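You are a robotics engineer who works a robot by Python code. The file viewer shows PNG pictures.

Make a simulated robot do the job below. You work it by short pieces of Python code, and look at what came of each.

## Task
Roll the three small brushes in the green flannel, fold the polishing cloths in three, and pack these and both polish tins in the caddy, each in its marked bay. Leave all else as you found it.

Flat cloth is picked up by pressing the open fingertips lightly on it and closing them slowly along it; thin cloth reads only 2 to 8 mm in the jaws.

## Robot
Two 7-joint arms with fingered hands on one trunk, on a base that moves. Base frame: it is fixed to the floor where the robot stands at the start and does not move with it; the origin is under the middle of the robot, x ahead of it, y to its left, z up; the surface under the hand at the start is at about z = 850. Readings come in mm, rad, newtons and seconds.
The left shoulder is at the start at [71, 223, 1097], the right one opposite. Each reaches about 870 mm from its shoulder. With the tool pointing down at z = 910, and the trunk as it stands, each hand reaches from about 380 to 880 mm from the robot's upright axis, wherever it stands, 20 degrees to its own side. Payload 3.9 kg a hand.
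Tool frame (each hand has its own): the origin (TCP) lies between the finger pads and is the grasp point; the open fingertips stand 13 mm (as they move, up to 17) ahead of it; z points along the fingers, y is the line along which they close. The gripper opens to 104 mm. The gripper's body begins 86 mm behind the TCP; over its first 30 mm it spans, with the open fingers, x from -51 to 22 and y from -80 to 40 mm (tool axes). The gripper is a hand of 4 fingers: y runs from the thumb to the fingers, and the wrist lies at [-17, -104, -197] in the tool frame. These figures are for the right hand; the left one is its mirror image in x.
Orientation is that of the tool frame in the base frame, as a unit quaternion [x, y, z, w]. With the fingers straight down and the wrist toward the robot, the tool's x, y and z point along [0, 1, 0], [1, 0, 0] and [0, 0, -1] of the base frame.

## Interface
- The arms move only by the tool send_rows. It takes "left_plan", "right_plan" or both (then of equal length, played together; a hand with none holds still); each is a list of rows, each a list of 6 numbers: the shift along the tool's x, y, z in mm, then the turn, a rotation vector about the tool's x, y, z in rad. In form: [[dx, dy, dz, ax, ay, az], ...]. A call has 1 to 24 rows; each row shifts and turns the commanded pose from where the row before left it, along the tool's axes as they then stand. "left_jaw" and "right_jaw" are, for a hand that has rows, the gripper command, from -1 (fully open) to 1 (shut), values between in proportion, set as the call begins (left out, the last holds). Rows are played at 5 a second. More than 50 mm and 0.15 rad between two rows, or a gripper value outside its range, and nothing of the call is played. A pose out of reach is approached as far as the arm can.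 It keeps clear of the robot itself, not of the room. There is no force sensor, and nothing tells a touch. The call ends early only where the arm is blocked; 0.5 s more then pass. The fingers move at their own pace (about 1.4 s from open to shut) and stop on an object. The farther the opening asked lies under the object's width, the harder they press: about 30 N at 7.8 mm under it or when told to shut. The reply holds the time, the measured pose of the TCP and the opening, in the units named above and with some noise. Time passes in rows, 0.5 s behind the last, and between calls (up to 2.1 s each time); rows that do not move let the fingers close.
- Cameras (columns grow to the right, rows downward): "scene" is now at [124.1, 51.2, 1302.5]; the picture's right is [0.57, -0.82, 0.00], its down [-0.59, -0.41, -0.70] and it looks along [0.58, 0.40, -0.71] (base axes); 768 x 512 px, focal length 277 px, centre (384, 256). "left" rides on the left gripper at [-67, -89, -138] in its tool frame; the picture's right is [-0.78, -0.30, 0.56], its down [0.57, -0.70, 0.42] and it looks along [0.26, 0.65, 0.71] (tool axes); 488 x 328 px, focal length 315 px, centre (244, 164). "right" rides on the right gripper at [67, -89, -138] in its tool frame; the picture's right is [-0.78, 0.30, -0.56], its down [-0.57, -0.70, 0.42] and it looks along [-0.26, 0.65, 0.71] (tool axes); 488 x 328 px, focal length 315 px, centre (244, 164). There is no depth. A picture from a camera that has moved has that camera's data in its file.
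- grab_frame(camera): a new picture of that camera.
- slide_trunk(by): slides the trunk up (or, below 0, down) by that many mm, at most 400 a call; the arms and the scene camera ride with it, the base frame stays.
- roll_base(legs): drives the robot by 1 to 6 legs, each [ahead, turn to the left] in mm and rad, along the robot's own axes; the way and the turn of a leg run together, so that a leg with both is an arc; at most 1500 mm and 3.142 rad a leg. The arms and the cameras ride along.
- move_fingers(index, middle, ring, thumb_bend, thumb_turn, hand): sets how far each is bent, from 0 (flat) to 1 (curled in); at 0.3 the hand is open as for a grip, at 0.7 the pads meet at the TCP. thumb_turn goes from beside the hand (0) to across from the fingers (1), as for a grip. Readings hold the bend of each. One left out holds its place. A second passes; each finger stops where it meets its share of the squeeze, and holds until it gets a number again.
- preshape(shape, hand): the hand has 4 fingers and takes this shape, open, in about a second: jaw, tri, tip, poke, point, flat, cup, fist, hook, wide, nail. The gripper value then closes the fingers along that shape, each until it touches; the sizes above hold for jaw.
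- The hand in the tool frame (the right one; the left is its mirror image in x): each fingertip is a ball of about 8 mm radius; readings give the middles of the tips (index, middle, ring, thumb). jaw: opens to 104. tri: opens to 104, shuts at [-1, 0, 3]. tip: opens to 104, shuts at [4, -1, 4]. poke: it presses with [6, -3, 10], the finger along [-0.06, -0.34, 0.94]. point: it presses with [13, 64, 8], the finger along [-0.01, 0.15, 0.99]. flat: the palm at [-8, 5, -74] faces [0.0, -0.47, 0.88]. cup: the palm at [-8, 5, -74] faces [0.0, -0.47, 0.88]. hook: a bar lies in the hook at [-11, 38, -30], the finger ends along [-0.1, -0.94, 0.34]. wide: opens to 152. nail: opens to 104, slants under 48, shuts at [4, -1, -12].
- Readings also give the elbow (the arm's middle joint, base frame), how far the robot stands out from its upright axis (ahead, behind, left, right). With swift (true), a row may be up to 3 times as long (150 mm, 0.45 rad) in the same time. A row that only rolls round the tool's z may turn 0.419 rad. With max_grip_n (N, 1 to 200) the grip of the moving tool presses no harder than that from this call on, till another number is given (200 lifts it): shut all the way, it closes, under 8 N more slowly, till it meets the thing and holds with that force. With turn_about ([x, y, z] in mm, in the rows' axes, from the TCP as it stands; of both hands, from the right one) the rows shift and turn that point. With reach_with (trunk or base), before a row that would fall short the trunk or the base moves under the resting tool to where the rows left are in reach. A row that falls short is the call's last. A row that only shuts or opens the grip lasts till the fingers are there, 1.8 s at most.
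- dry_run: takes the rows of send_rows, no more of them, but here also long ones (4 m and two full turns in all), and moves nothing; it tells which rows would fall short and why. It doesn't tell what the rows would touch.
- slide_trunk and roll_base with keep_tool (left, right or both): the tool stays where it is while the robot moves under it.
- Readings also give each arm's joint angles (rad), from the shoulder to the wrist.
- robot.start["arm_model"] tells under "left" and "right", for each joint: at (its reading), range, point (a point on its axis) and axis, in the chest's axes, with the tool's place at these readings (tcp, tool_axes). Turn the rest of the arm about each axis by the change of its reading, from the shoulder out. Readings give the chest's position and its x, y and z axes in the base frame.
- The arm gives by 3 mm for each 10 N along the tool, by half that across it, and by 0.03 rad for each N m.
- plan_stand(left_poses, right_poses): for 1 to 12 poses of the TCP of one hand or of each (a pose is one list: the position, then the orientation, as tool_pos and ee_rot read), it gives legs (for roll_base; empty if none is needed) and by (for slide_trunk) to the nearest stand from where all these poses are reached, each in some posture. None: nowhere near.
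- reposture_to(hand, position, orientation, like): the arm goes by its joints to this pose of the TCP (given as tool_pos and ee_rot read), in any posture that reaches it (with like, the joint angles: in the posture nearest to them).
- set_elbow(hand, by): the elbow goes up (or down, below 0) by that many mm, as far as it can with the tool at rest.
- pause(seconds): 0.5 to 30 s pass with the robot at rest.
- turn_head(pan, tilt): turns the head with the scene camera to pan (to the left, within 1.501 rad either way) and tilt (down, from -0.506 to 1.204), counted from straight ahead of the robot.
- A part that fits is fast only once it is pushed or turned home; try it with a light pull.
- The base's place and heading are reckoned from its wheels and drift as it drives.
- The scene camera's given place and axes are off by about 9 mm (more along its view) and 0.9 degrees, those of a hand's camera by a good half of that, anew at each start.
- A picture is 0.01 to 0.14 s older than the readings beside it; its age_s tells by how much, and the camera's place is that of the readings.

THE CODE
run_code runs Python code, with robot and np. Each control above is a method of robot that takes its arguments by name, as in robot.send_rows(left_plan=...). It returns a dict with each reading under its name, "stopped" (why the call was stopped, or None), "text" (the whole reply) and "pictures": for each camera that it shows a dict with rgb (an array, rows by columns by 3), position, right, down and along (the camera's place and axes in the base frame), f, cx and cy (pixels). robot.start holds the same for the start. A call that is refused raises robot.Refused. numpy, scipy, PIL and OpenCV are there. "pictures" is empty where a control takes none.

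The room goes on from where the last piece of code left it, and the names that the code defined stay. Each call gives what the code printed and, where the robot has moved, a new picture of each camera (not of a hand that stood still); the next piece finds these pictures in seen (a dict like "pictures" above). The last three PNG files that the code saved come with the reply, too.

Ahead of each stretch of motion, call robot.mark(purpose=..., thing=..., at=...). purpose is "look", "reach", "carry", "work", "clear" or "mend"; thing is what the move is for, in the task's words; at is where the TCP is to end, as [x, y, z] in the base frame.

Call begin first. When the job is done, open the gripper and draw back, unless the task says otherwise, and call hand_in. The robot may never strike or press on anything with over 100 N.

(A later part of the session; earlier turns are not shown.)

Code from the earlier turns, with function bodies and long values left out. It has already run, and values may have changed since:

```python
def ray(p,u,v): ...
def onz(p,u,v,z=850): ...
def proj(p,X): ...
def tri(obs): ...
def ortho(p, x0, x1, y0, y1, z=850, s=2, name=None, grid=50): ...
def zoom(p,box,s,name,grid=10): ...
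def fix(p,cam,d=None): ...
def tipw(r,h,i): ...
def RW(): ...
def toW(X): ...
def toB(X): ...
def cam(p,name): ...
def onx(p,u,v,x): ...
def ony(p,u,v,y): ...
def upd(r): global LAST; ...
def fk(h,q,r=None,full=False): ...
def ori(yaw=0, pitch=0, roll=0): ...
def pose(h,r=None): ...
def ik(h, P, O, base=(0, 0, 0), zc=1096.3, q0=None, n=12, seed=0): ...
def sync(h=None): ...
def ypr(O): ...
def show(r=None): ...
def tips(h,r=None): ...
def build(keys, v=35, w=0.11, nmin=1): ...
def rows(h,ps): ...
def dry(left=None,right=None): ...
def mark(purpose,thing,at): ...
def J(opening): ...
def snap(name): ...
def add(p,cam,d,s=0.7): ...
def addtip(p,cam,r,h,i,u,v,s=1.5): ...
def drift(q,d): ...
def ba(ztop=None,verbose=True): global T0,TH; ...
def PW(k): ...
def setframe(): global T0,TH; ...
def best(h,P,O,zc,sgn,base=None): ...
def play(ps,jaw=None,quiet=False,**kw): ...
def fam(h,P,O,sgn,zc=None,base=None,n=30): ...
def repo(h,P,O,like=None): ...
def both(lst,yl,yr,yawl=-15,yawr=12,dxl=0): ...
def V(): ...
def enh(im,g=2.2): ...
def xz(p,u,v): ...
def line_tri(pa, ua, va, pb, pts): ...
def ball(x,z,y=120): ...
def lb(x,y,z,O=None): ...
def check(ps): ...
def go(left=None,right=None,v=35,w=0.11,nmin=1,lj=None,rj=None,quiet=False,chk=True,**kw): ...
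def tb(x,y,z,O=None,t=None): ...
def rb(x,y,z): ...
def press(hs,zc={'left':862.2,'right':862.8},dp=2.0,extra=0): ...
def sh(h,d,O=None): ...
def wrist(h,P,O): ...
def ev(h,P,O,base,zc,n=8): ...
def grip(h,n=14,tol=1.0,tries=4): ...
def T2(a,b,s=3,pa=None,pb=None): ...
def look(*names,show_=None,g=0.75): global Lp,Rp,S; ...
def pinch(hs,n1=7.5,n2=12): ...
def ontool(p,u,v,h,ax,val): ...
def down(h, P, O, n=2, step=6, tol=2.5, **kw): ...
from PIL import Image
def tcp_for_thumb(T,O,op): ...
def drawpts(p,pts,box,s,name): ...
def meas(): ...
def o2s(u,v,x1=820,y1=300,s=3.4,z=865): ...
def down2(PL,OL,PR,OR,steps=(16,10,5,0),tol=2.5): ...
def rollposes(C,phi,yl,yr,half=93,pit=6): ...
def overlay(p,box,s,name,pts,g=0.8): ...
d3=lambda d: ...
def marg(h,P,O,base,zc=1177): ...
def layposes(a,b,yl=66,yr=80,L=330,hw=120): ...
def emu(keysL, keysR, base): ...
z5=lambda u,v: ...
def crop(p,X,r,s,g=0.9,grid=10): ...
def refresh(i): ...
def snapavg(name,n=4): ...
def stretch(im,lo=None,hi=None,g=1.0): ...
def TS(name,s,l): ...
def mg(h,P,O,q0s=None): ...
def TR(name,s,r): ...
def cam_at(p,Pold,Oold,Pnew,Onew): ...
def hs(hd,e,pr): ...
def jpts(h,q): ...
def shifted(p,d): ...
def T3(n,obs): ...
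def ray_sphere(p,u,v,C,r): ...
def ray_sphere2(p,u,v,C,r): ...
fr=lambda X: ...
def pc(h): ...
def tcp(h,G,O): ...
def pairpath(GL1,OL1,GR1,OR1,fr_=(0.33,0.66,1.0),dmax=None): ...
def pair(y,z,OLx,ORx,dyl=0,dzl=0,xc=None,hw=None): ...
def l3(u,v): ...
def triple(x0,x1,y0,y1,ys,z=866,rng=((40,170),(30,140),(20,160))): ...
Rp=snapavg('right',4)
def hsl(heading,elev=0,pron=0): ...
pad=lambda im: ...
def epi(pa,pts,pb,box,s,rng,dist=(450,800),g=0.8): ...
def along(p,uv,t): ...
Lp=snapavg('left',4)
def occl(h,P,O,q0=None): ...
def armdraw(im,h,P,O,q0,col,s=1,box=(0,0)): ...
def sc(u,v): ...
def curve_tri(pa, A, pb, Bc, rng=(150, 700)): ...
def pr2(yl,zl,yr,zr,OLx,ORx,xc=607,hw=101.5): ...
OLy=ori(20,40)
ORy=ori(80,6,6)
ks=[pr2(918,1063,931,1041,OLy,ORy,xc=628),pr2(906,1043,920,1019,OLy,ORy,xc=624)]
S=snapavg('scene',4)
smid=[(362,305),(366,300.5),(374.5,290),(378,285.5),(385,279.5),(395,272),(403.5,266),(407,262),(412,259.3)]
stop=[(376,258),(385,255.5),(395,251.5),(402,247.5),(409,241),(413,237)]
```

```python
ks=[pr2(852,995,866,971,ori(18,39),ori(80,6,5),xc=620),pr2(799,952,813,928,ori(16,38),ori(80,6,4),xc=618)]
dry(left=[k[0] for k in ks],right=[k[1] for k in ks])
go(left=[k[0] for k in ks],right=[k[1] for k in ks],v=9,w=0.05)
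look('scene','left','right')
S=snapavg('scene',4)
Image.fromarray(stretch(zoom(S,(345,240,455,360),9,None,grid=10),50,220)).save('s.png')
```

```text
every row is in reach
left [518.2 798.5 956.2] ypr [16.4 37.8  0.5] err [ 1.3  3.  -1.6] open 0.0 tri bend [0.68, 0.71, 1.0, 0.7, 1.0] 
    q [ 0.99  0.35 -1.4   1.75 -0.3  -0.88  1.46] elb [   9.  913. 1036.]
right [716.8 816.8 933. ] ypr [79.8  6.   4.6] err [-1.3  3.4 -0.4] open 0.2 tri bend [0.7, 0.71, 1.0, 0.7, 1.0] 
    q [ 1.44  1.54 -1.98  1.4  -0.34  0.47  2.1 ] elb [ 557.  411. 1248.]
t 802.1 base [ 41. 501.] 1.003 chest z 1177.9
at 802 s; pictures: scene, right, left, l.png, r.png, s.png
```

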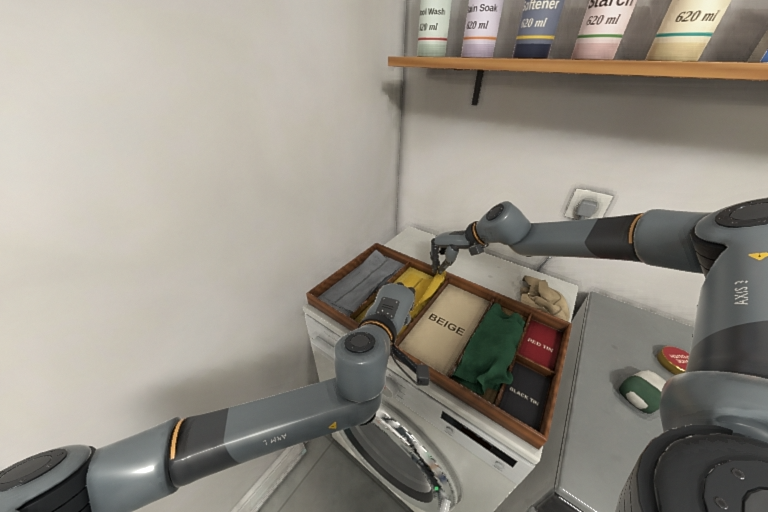

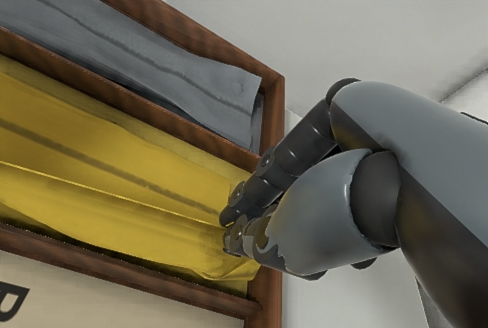

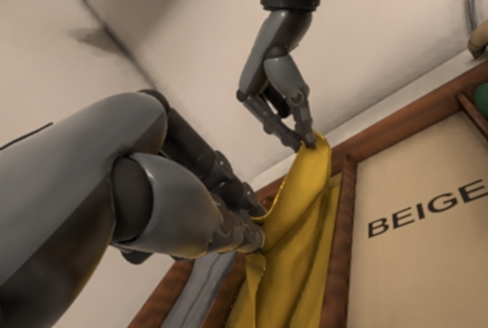

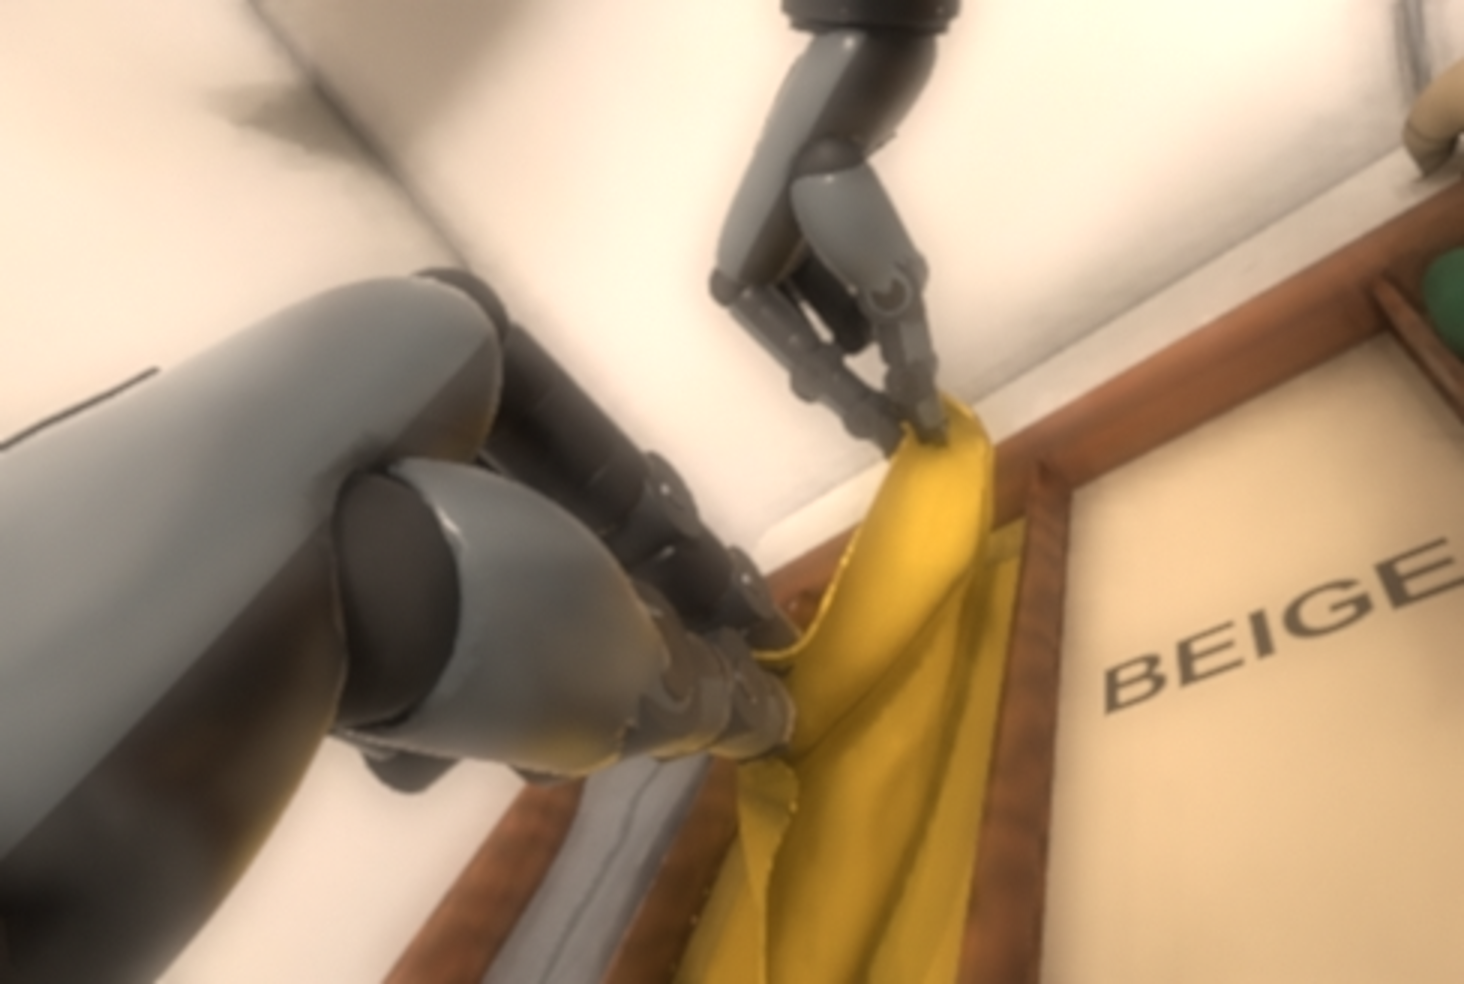

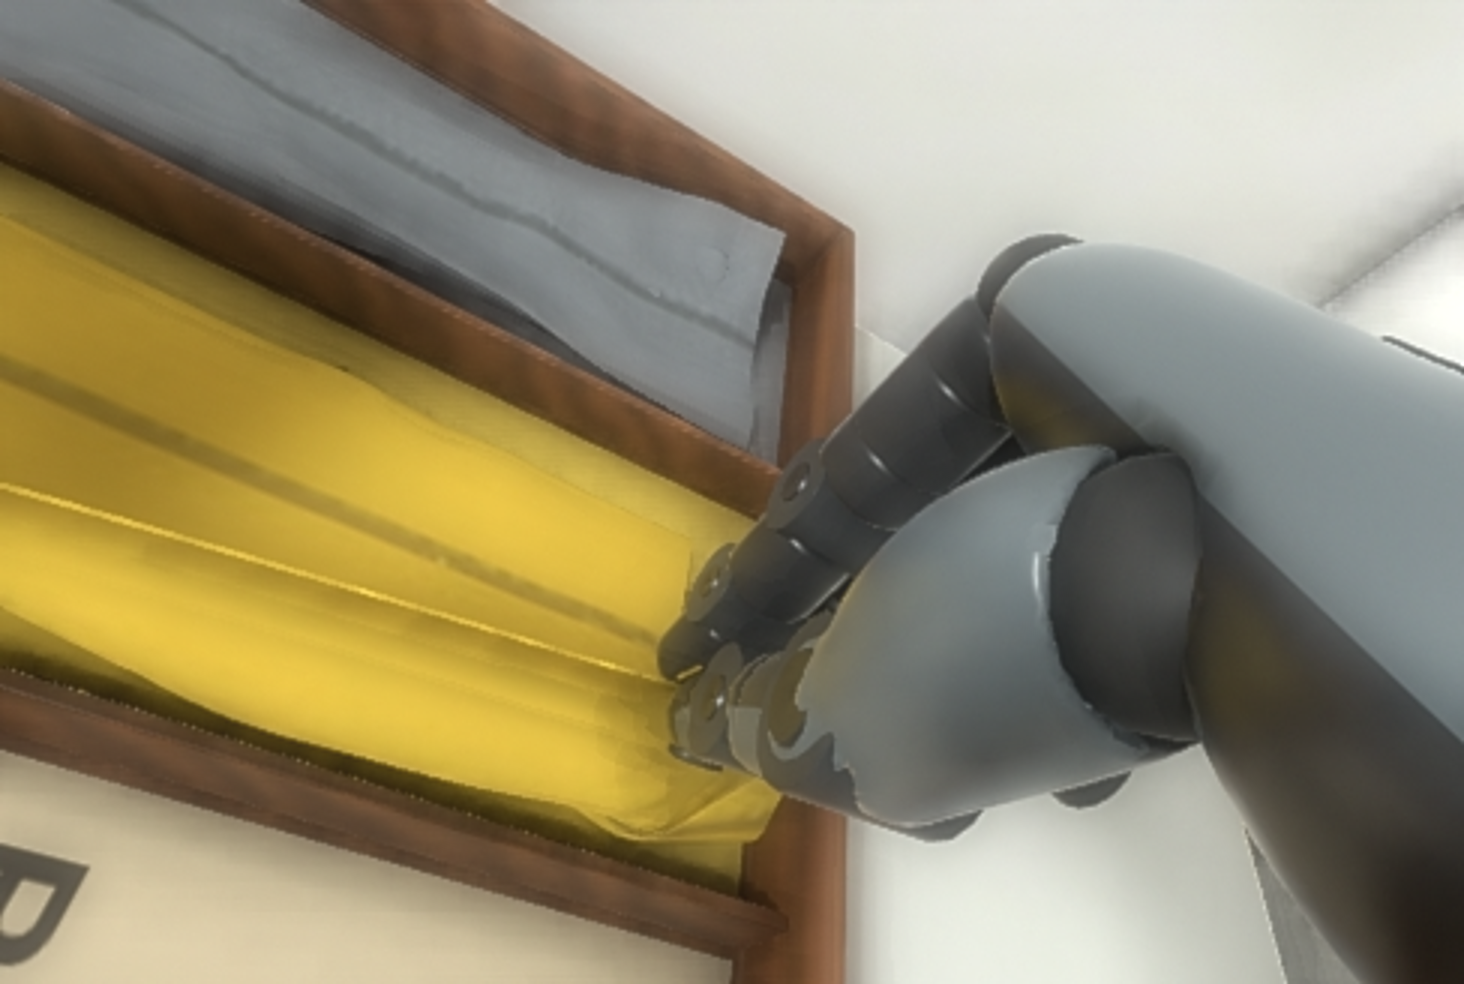

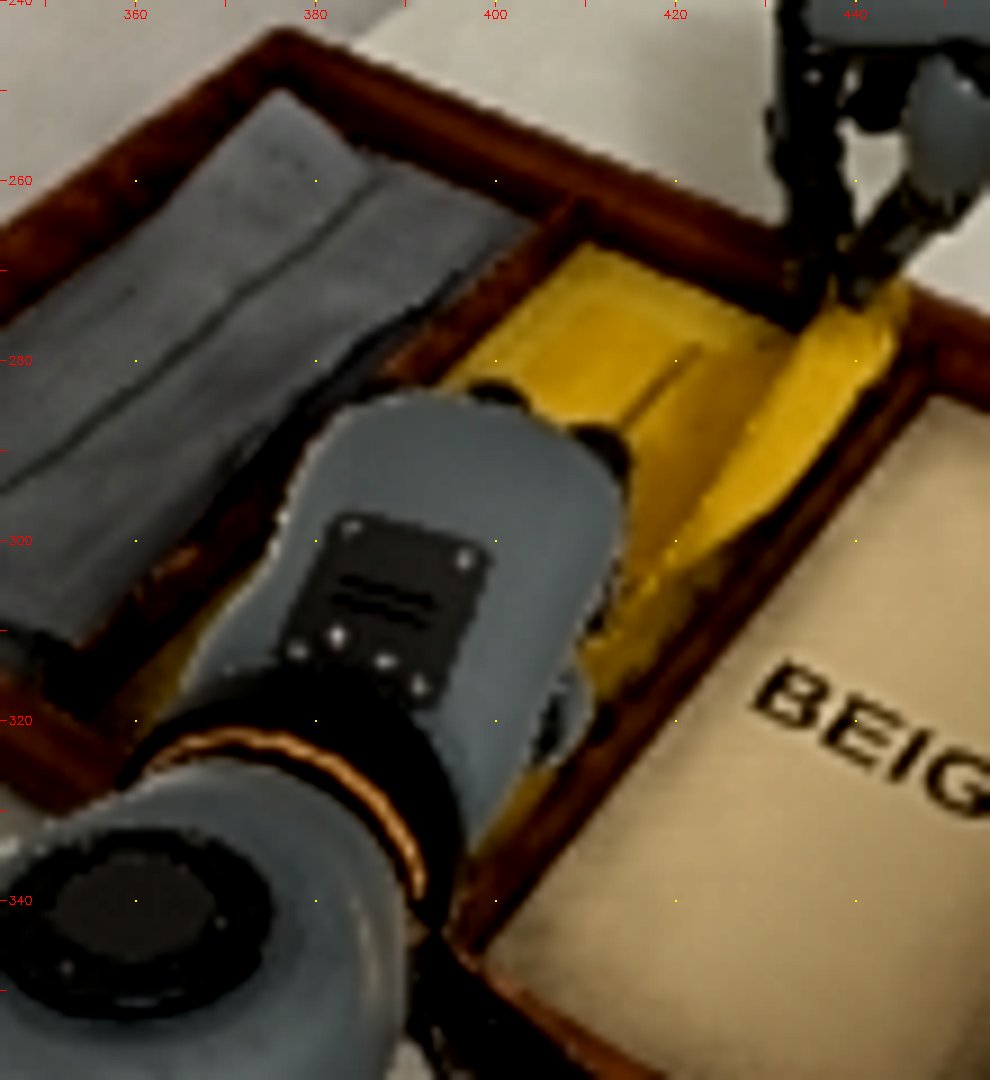

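```python
print('mid stripe',[onz(Rp,*l3(*q),864).round().tolist() for q in [(0,368),(200,455),(440,557),(655,640)]], [onz(S,*q,864).round().tolist() for q in [(423,278.3),(414,287)]])
print('fold1',[onz(Rp,*l3(*q),867).round().tolist() for q in [(0,215),(200,320),(345,372),(500,460),(690,552)]])
print('bend2 (left cam)',[onz(Lp,*l3(*q),866).round().tolist() for q in [(865,980),(920,830),(965,680)]],'free edge',[onz(Lp,*l3(*q),861).round().tolist() for q in [(1020,555),(990,562)]])
print('gray',[onz(Rp,*l3(*q),864).round().tolist() for q in [(755,345),(750,445),(785,232)]])
```

```text
mid stripe [[566.0, 868.0, 864.0], [608.0, 866.0, 864.0], [666.0, 865.0, 864.0], [727.0, 865.0, 864.0]] [[736.0, 864.0, 864.0], [686.0, 867.0, 864.0]]
fold1 [[546.0, 906.0, 867.0], [592.0, 901.0, 867.0], [627.0, 905.0, 867.0], [672.0, 899.0, 867.0], [732.0, 896.0, 867.0]]
bend2 (left cam) [[531.0, 838.0, 866.0], [577.0, 831.0, 866.0], [642.0, 826.0, 866.0]] free edge [[724.0, 815.0, 861.0], [731.0, 829.0, 861.0]]
gray [[748.0, 1004.0, 864.0], [750.0, 953.0, 864.0], [756.0, 1088.0, 864.0]]
at 802 s; pictures: none, as the robot has not moved
```

```python
ks=[pr2(800,938,811,915,ori(22,34),ori(80,6,4),xc=618),pr2(835,915,840,900,ori(36,26),ori(80,8,2),xc=617),pr2(868,894,866,887,ori(48,18),ori(80,10,0),xc=616)]
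dry(left=[k[0] for k in ks],right=[k[1] for k in ks])
go(left=[k[0] for k in ks],right=[k[1] for k in ks],v=8,w=0.06)
look('scene','left','right')
S=snapavg('scene',4)
Image.fromarray(stretch(zoom(S,(345,240,455,360),9,None,grid=10),50,220)).save('s.png')
```

```text
every row is in reach
left [516.  866.9 899.1] ypr [48.1 18.7  0.3] err [-0.8  0.8 -0.5] open 0.0 tri bend [0.67, 0.71, 1.0, 0.7, 1.0] 
    q [ 1.01  0.09 -1.3   1.46  0.01 -1.37  1.45] elb [  69.  867. 1026.]
right [715.6 867.6 890.9] ypr [79.9  9.9  0.1] err [-0.3  1.4 -1.5] open 0.2 tri bend [0.7, 0.71, 1.0, 0.7, 1.0] 
    q [ 1.3   1.39 -1.88  1.34 -0.25  0.28  1.97] elb [ 564.  451. 1215.]
t 805.2 base [ 41. 501.] 1.003 chest z 1177.4
at 805 s; pictures: scene, right, left, l.png, r.png, s.png
```

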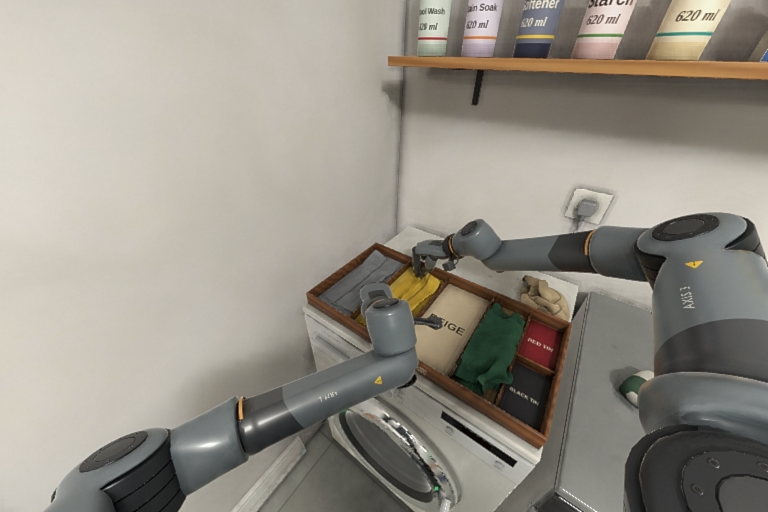

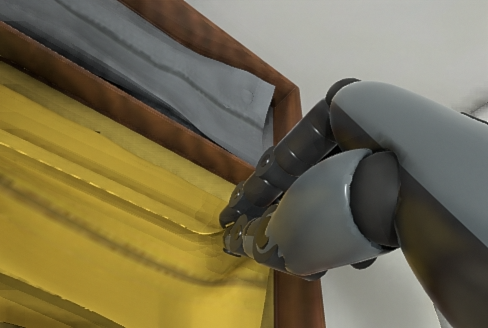

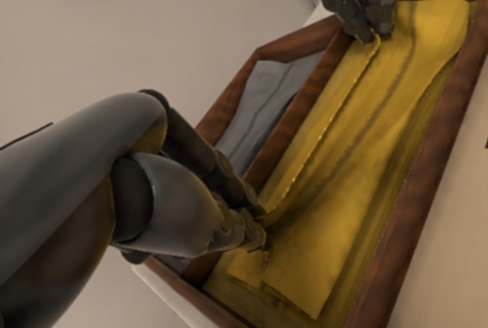

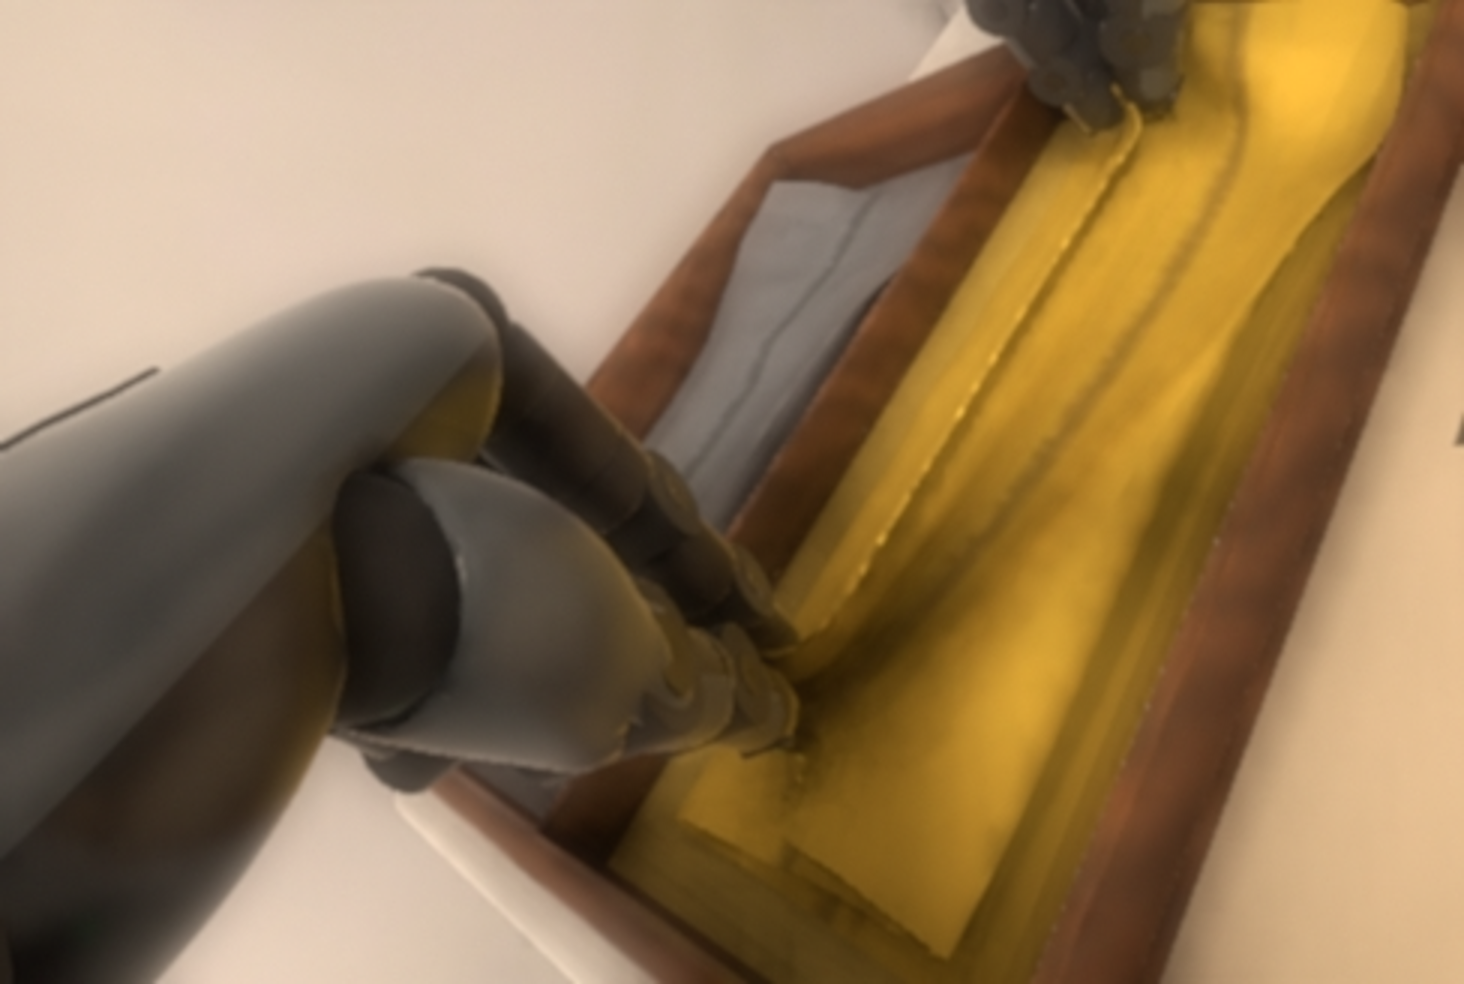

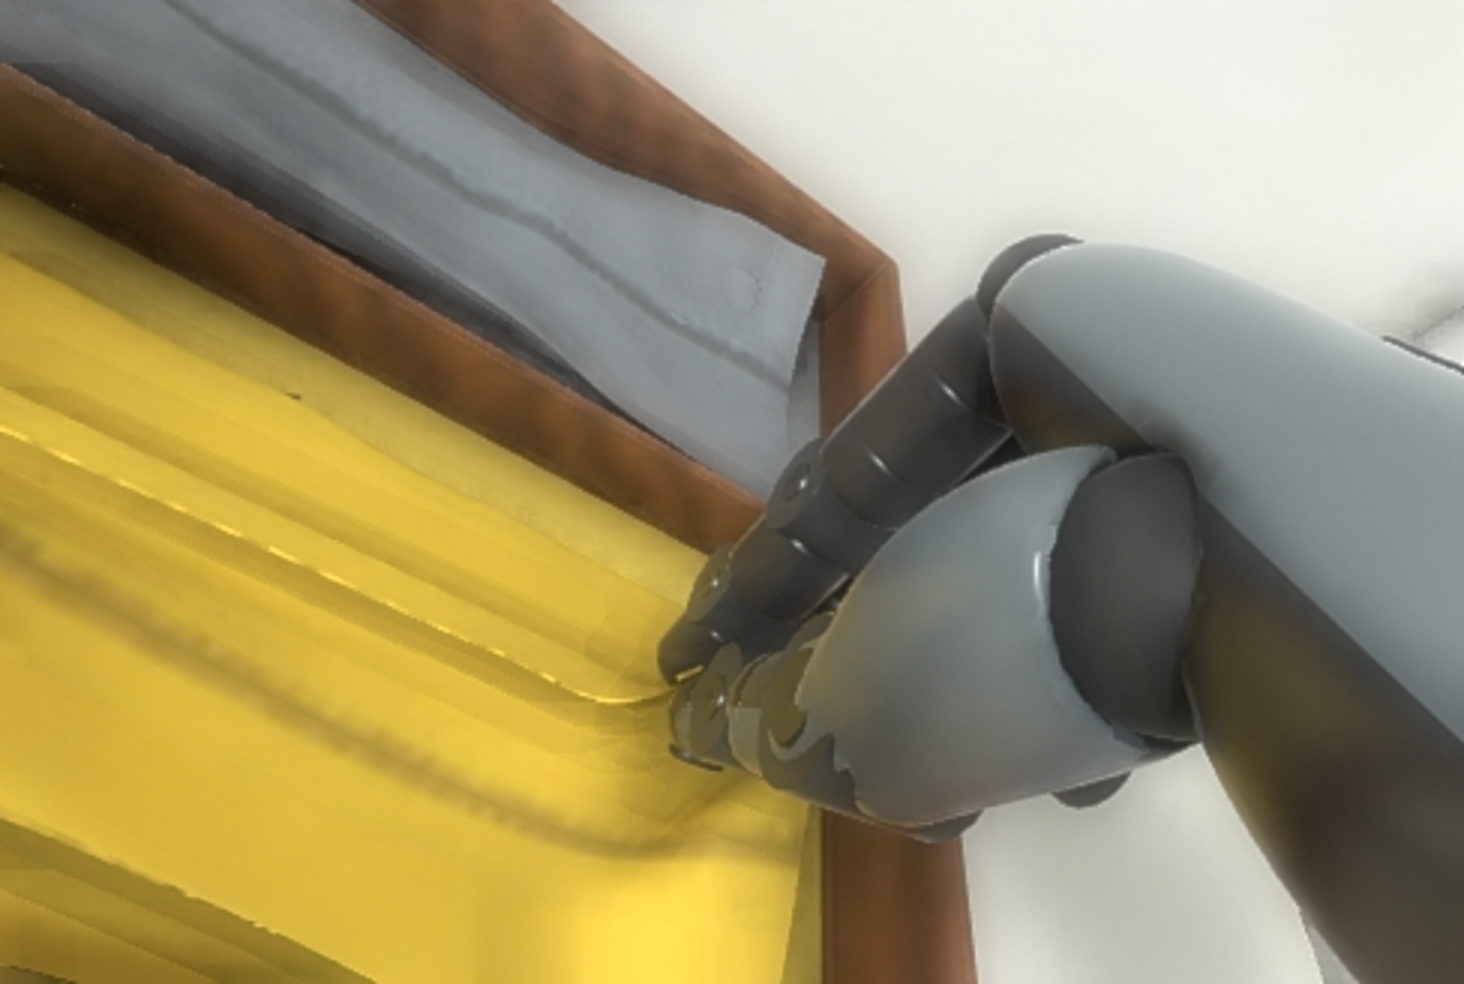

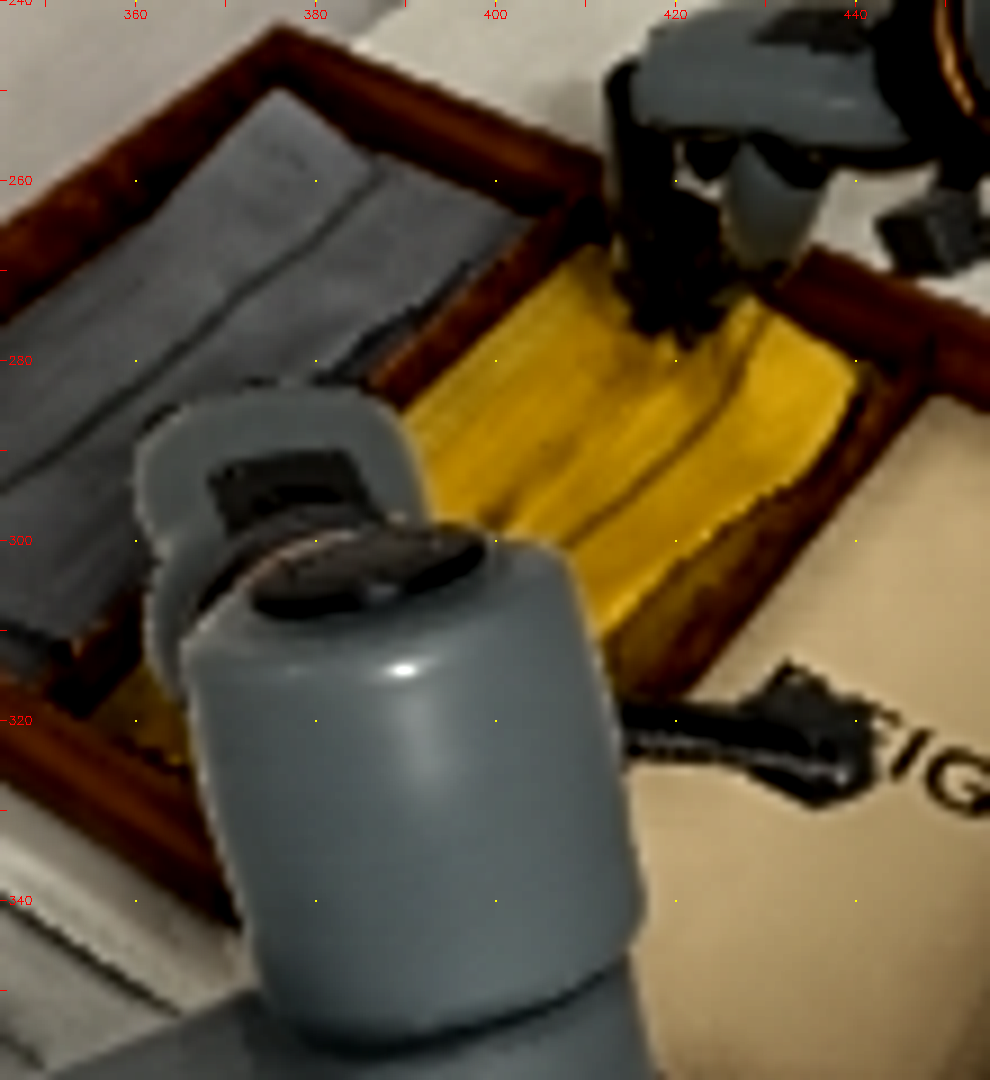

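```python
Lst=[l3(*q) for q in [(1238,10),(1243,110),(1232,170),(1185,265),(1110,375),(1020,490),(950,570),(870,660)]]
print('stripe'); c=curve_tri(Rp,[l3(0,545),l3(150,640),l3(330,740),l3(520,820),l3(630,852)],Lp,Lst,(100,300))
print('top edge'); c=curve_tri(Rp,[l3(0,430),l3(200,512),l3(400,612),l3(600,700)],Lp,[l3(*q) for q in [(1140,125),(1060,250),(995,360),(915,490),(860,580),(815,640)]],(100,300))
print('fold2',[onz(Lp,*l3(*q),868).round().tolist() for q in [(945,958),(1040,740),(1130,540),(1230,335),(1310,220),(1390,100)]])
print('near edges',[onz(Lp,*l3(*q),864).round().tolist() for q in [(680,822),(780,870),(790,845),(945,958)]])
print('free edge 1',[onz(Rp,*l3(*q),861).round().tolist() for q in [(0,870),(150,930),(250,975)]])
```

```text
stripe
(0.0, 181.66666666666666) [601.3 861.1 857.7] 0.2
(50.0, 213.33333333333334) [625.7 855.3 857.3] 0.2
(110.0, 246.66666666666666) [656.7 849.2 858.3] 0.4
(173.33333333333334, 273.3333333333333) [692.6 847.1 858.1] 0.2
(210.0, 284.0) [714.6 847.2 860.4] 0.1
top edge
(0.0, 143.33333333333334) [598.4 859.7 887.2] 0.1
(66.66666666666667, 170.66666666666666) [623.4 862.  884.7] 0.3
(133.33333333333334, 204.0) [654.5 858.6 886.1] 0.3
(200.0, 233.33333333333334) [692.2 860.3 882.7] 0.3
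fold2 [[493.0, 821.0, 868.0], [532.0, 821.0, 868.0], [576.0, 821.0, 868.0], [631.0, 820.0, 868.0], [665.0, 813.0, 868.0], [704.0, 807.0, 868.0]]
near edges [[492.0, 902.0, 864.0], [493.0, 867.0, 864.0], [498.0, 867.0, 864.0], [493.0, 824.0, 864.0]]
free edge 1 [[624.0, 817.0, 861.0], [643.0, 815.0, 861.0], [658.0, 813.0, 861.0]]
at 805 s; pictures: none, as the robot has not moved
```

```python
k=pr2(885,884,885,880,ori(55,8),ori(80,-5,0),xc=616,hw=102)
dry(left=[k[0]],right=[k[1]])
go(left=[k[0]],right=[k[1]],v=6,w=0.06)
look('scene','left','right')
S=snapavg('scene',4)
Image.fromarray(stretch(zoom(S,(345,240,455,360),9,None,grid=10),50,220)).save('s.png')
```

```text
every row is in reach
left [516.  885.8 889.9] ypr [55.   8.3 -0. ] err [-0.7  1.8  0.6] open 0.0 tri bend [0.67, 0.71, 1.0, 0.7, 1.0] 
    q [ 1.05  0.03 -1.2   1.33  0.2  -1.44  1.41] elb [  88.  860. 1038.]
right [715.8 887.  885.5] ypr [79.8 -5.   0. ] err [-0.7  0.9  0.7] open 0.2 tri bend [0.7, 0.71, 1.0, 0.7, 1.0] 
    q [ 1.56  1.13 -2.23  1.05 -0.35  0.54  2.3 ] elb [ 552.  534. 1236.]
t 806.9 base [ 41. 501.] 1.003 chest z 1175.3
at 807 s; pictures: scene, right, left, l.png, r.png, s.png
```

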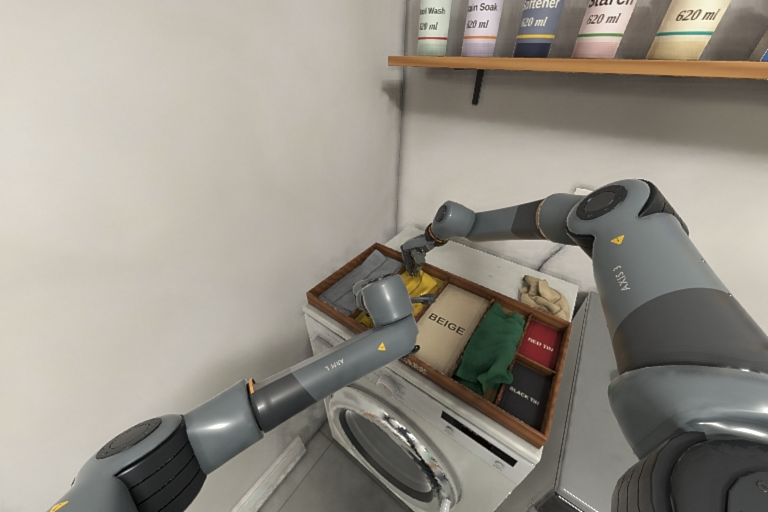

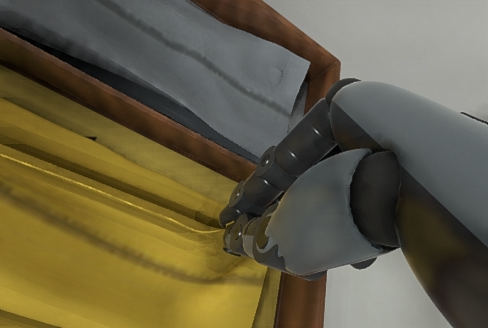

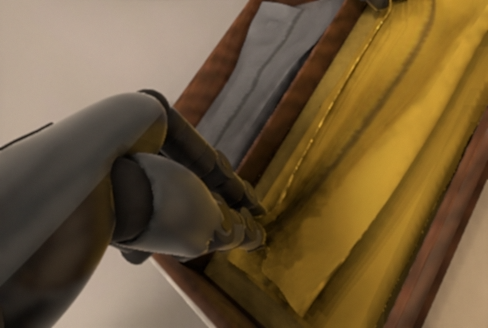

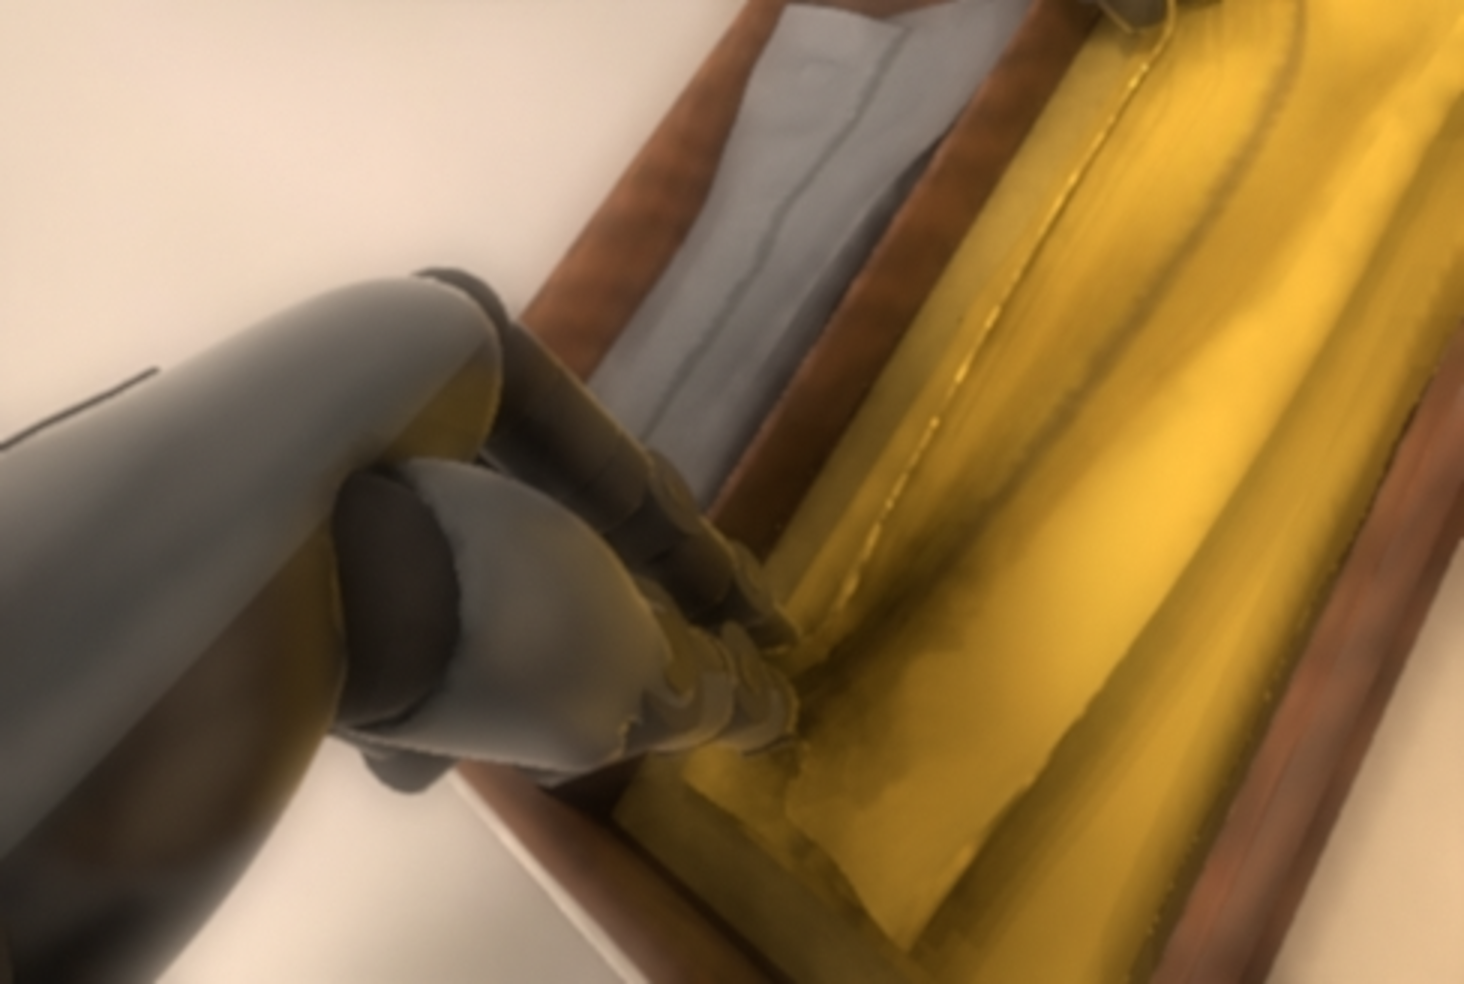

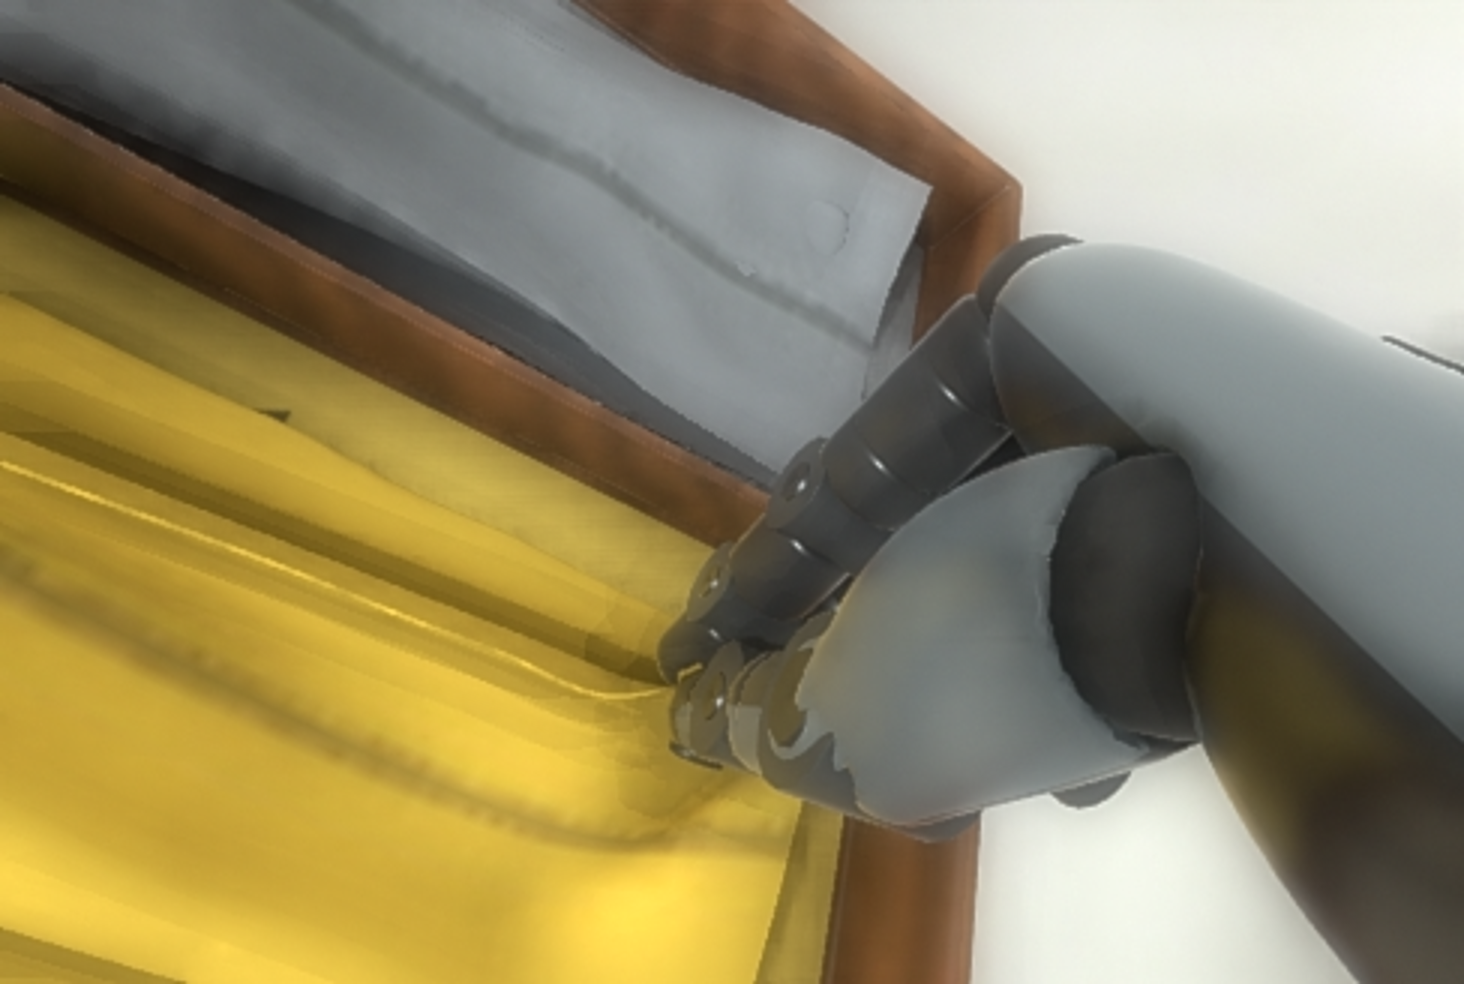

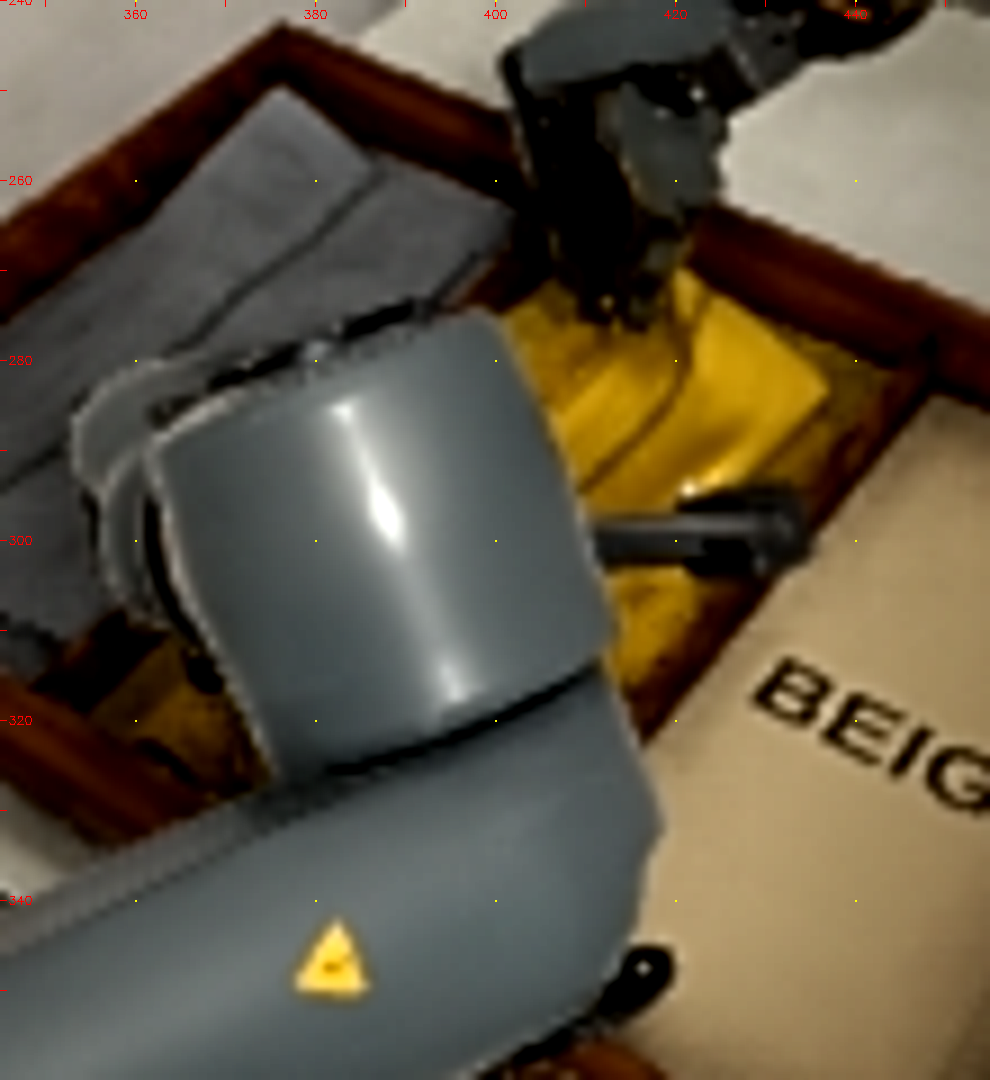

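```python
Lst=[l3(*q) for q in [(1298,5),(1290,70),(1255,150),(1200,235),(1120,345),(1030,460),(950,550),(850,650)]]
print('stripe'); c=curve_tri(Rp,[l3(0,560),l3(150,645),l3(330,735),l3(520,820),l3(630,842)],Lp,Lst,(100,300))
print('fold2',[onz(Lp,*l3(*q),866).round().tolist() for q in [(905,950),(1030,780),(1170,590),(1290,390),(1400,190),(1460,90)]],onz(S,437,283,870).round())
print('near edges',[onz(Lp,*l3(*q),864).round().tolist() for q in [(685,778),(790,810),(905,950)]])
print('fold1',[onz(Rp,*l3(*q),866).round().tolist() for q in [(0,290),(280,415),(450,515),(640,615)]])
print('free edge',[onz(Lp,*l3(*q),861).round().tolist() for q in [(1095,970),(1230,700),(1400,390)]])
```

```text
stripe
(0.0, 186.66666666666666) [602.7 872.8 854.5] 0.3
(50.0, 215.0) [626.8 868.1 854.6] 0.2
(110.0, 245.0) [658.1 863.8 854.7] 0.1
(173.33333333333334, 273.3333333333333) [693.2 859.2 860.1] 0.4
(210.0, 280.6666666666667) [711.8 860.1 867.2] 0.2
fold2 [[492.0, 841.0, 866.0], [527.0, 835.0, 866.0], [567.0, 828.0, 866.0], [611.0, 824.0, 866.0], [658.0, 822.0, 866.0], [684.0, 820.0, 866.0]] [733. 818. 870.]
near edges [[493.0, 907.0, 864.0], [500.0, 877.0, 864.0], [492.0, 842.0, 864.0]]
fold1 [[584.0, 909.0, 866.0], [628.0, 909.0, 866.0], [661.0, 905.0, 866.0], [703.0, 902.0, 866.0]]
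free edge [[506.0, 814.0, 861.0], [554.0, 813.0, 861.0], [617.0, 810.0, 861.0]]
at 807 s; pictures: none, as the robot has not moved
```

```python
OLz,ORz=ori(55,8),ori(80,-5,0)
k=pr2(870,883,881,880,OLz,ORz,xc=616,hw=102)
go(left=[k[0]],right=[k[1]],v=5,w=0.06)
mark('clear','yellow polishing cloth',k[1][0]+[0,0,70])
dl=-5*OLz.apply([0,1,0]); dr=-5*ORz.apply([0,1,0])
go(left=[(k[0][0]+dl+[0,0,2],OLz)],right=[(k[1][0]+dr+[0,0,2],ORz)],nmin=2,lj=J(16),rj=J(16))
go(left=[(k[0][0]+dl+[-2,0,32],OLz)],right=[(k[1][0]+dr+[2,0,32],ORz)],v=7)
look('scene','left','right')
S=snapavg('scene',4)
Image.fromarray(stretch(zoom(S,(345,240,455,360),9,None,grid=10),50,220)).save('s.png')
```

```text
left [516.  869.8 888.8] ypr [54.9  8.3 -0.2] err [-0.8  0.8  0.5] open 0.0 tri bend [0.67, 0.71, 1.0, 0.7, 1.0] 
    q [ 1.04  0.   -1.22  1.34  0.18 -1.46  1.43] elb [  89.  853. 1028.]
right [715.6 885.3 883.7] ypr [79.8 -5.   0. ] err [-0.9  3.2 -1.1] open 0.2 tri bend [0.7, 0.71, 1.0, 0.7, 1.0] 
    q [ 1.56  1.14 -2.23  1.06 -0.35  0.53  2.3 ] elb [ 551.  531. 1240.]
t 808.3 base [ 41. 501.] 1.003 chest z 1175.3
left [513.9 867.  887.6] ypr [55.   8.3 -0. ] err [-0.   2.1 -2. ] open 18.4 tri bend [0.64, 0.63, 0.95, 0.62, 1.0] 
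    q [ 1.03  0.01 -1.22  1.36  0.18 -1.48  1.43] elb [  88.  857. 1029.]
right [716.9 879.  887.6] ypr [79.9 -5.  -0.2] err [1.2 1.8 0.4] open 16.9 tri bend [0.62, 0.64, 0.95, 0.63, 1.0] 
    q [ 1.57  1.16 -2.24  1.09 -0.36  0.53  2.3 ] elb [ 554.  525. 1239.]
t 809.2 base [ 41. 501.] 1.003 chest z 1175.3
left [511.1 866.6 918.8] ypr [54.9  8.2 -0.2] err [-0.9  1.7 -0.8] open 16.8 tri bend [0.63, 0.64, 0.95, 0.63, 1.0] 
    q [ 1.06  0.02 -1.17  1.41  0.2  -1.53  1.4 ] elb [  92.  859. 1039.]
right [718.7 877.7 916.5] ypr [80.  -5.  -0.2] err [ 1.1  0.5 -0.7] open 16.7 tri bend [0.64, 0.64, 0.95, 0.64, 1.0] 
    q [ 1.6   1.2  -2.19  1.09 -0.47  0.59  2.37] elb [ 556.  515. 1249.]
t 811.0 base [ 41. 501.] 1.003 chest z 1177.1
at 816 s; pictures: scene, right, left, l.png, r.png, s.png
```

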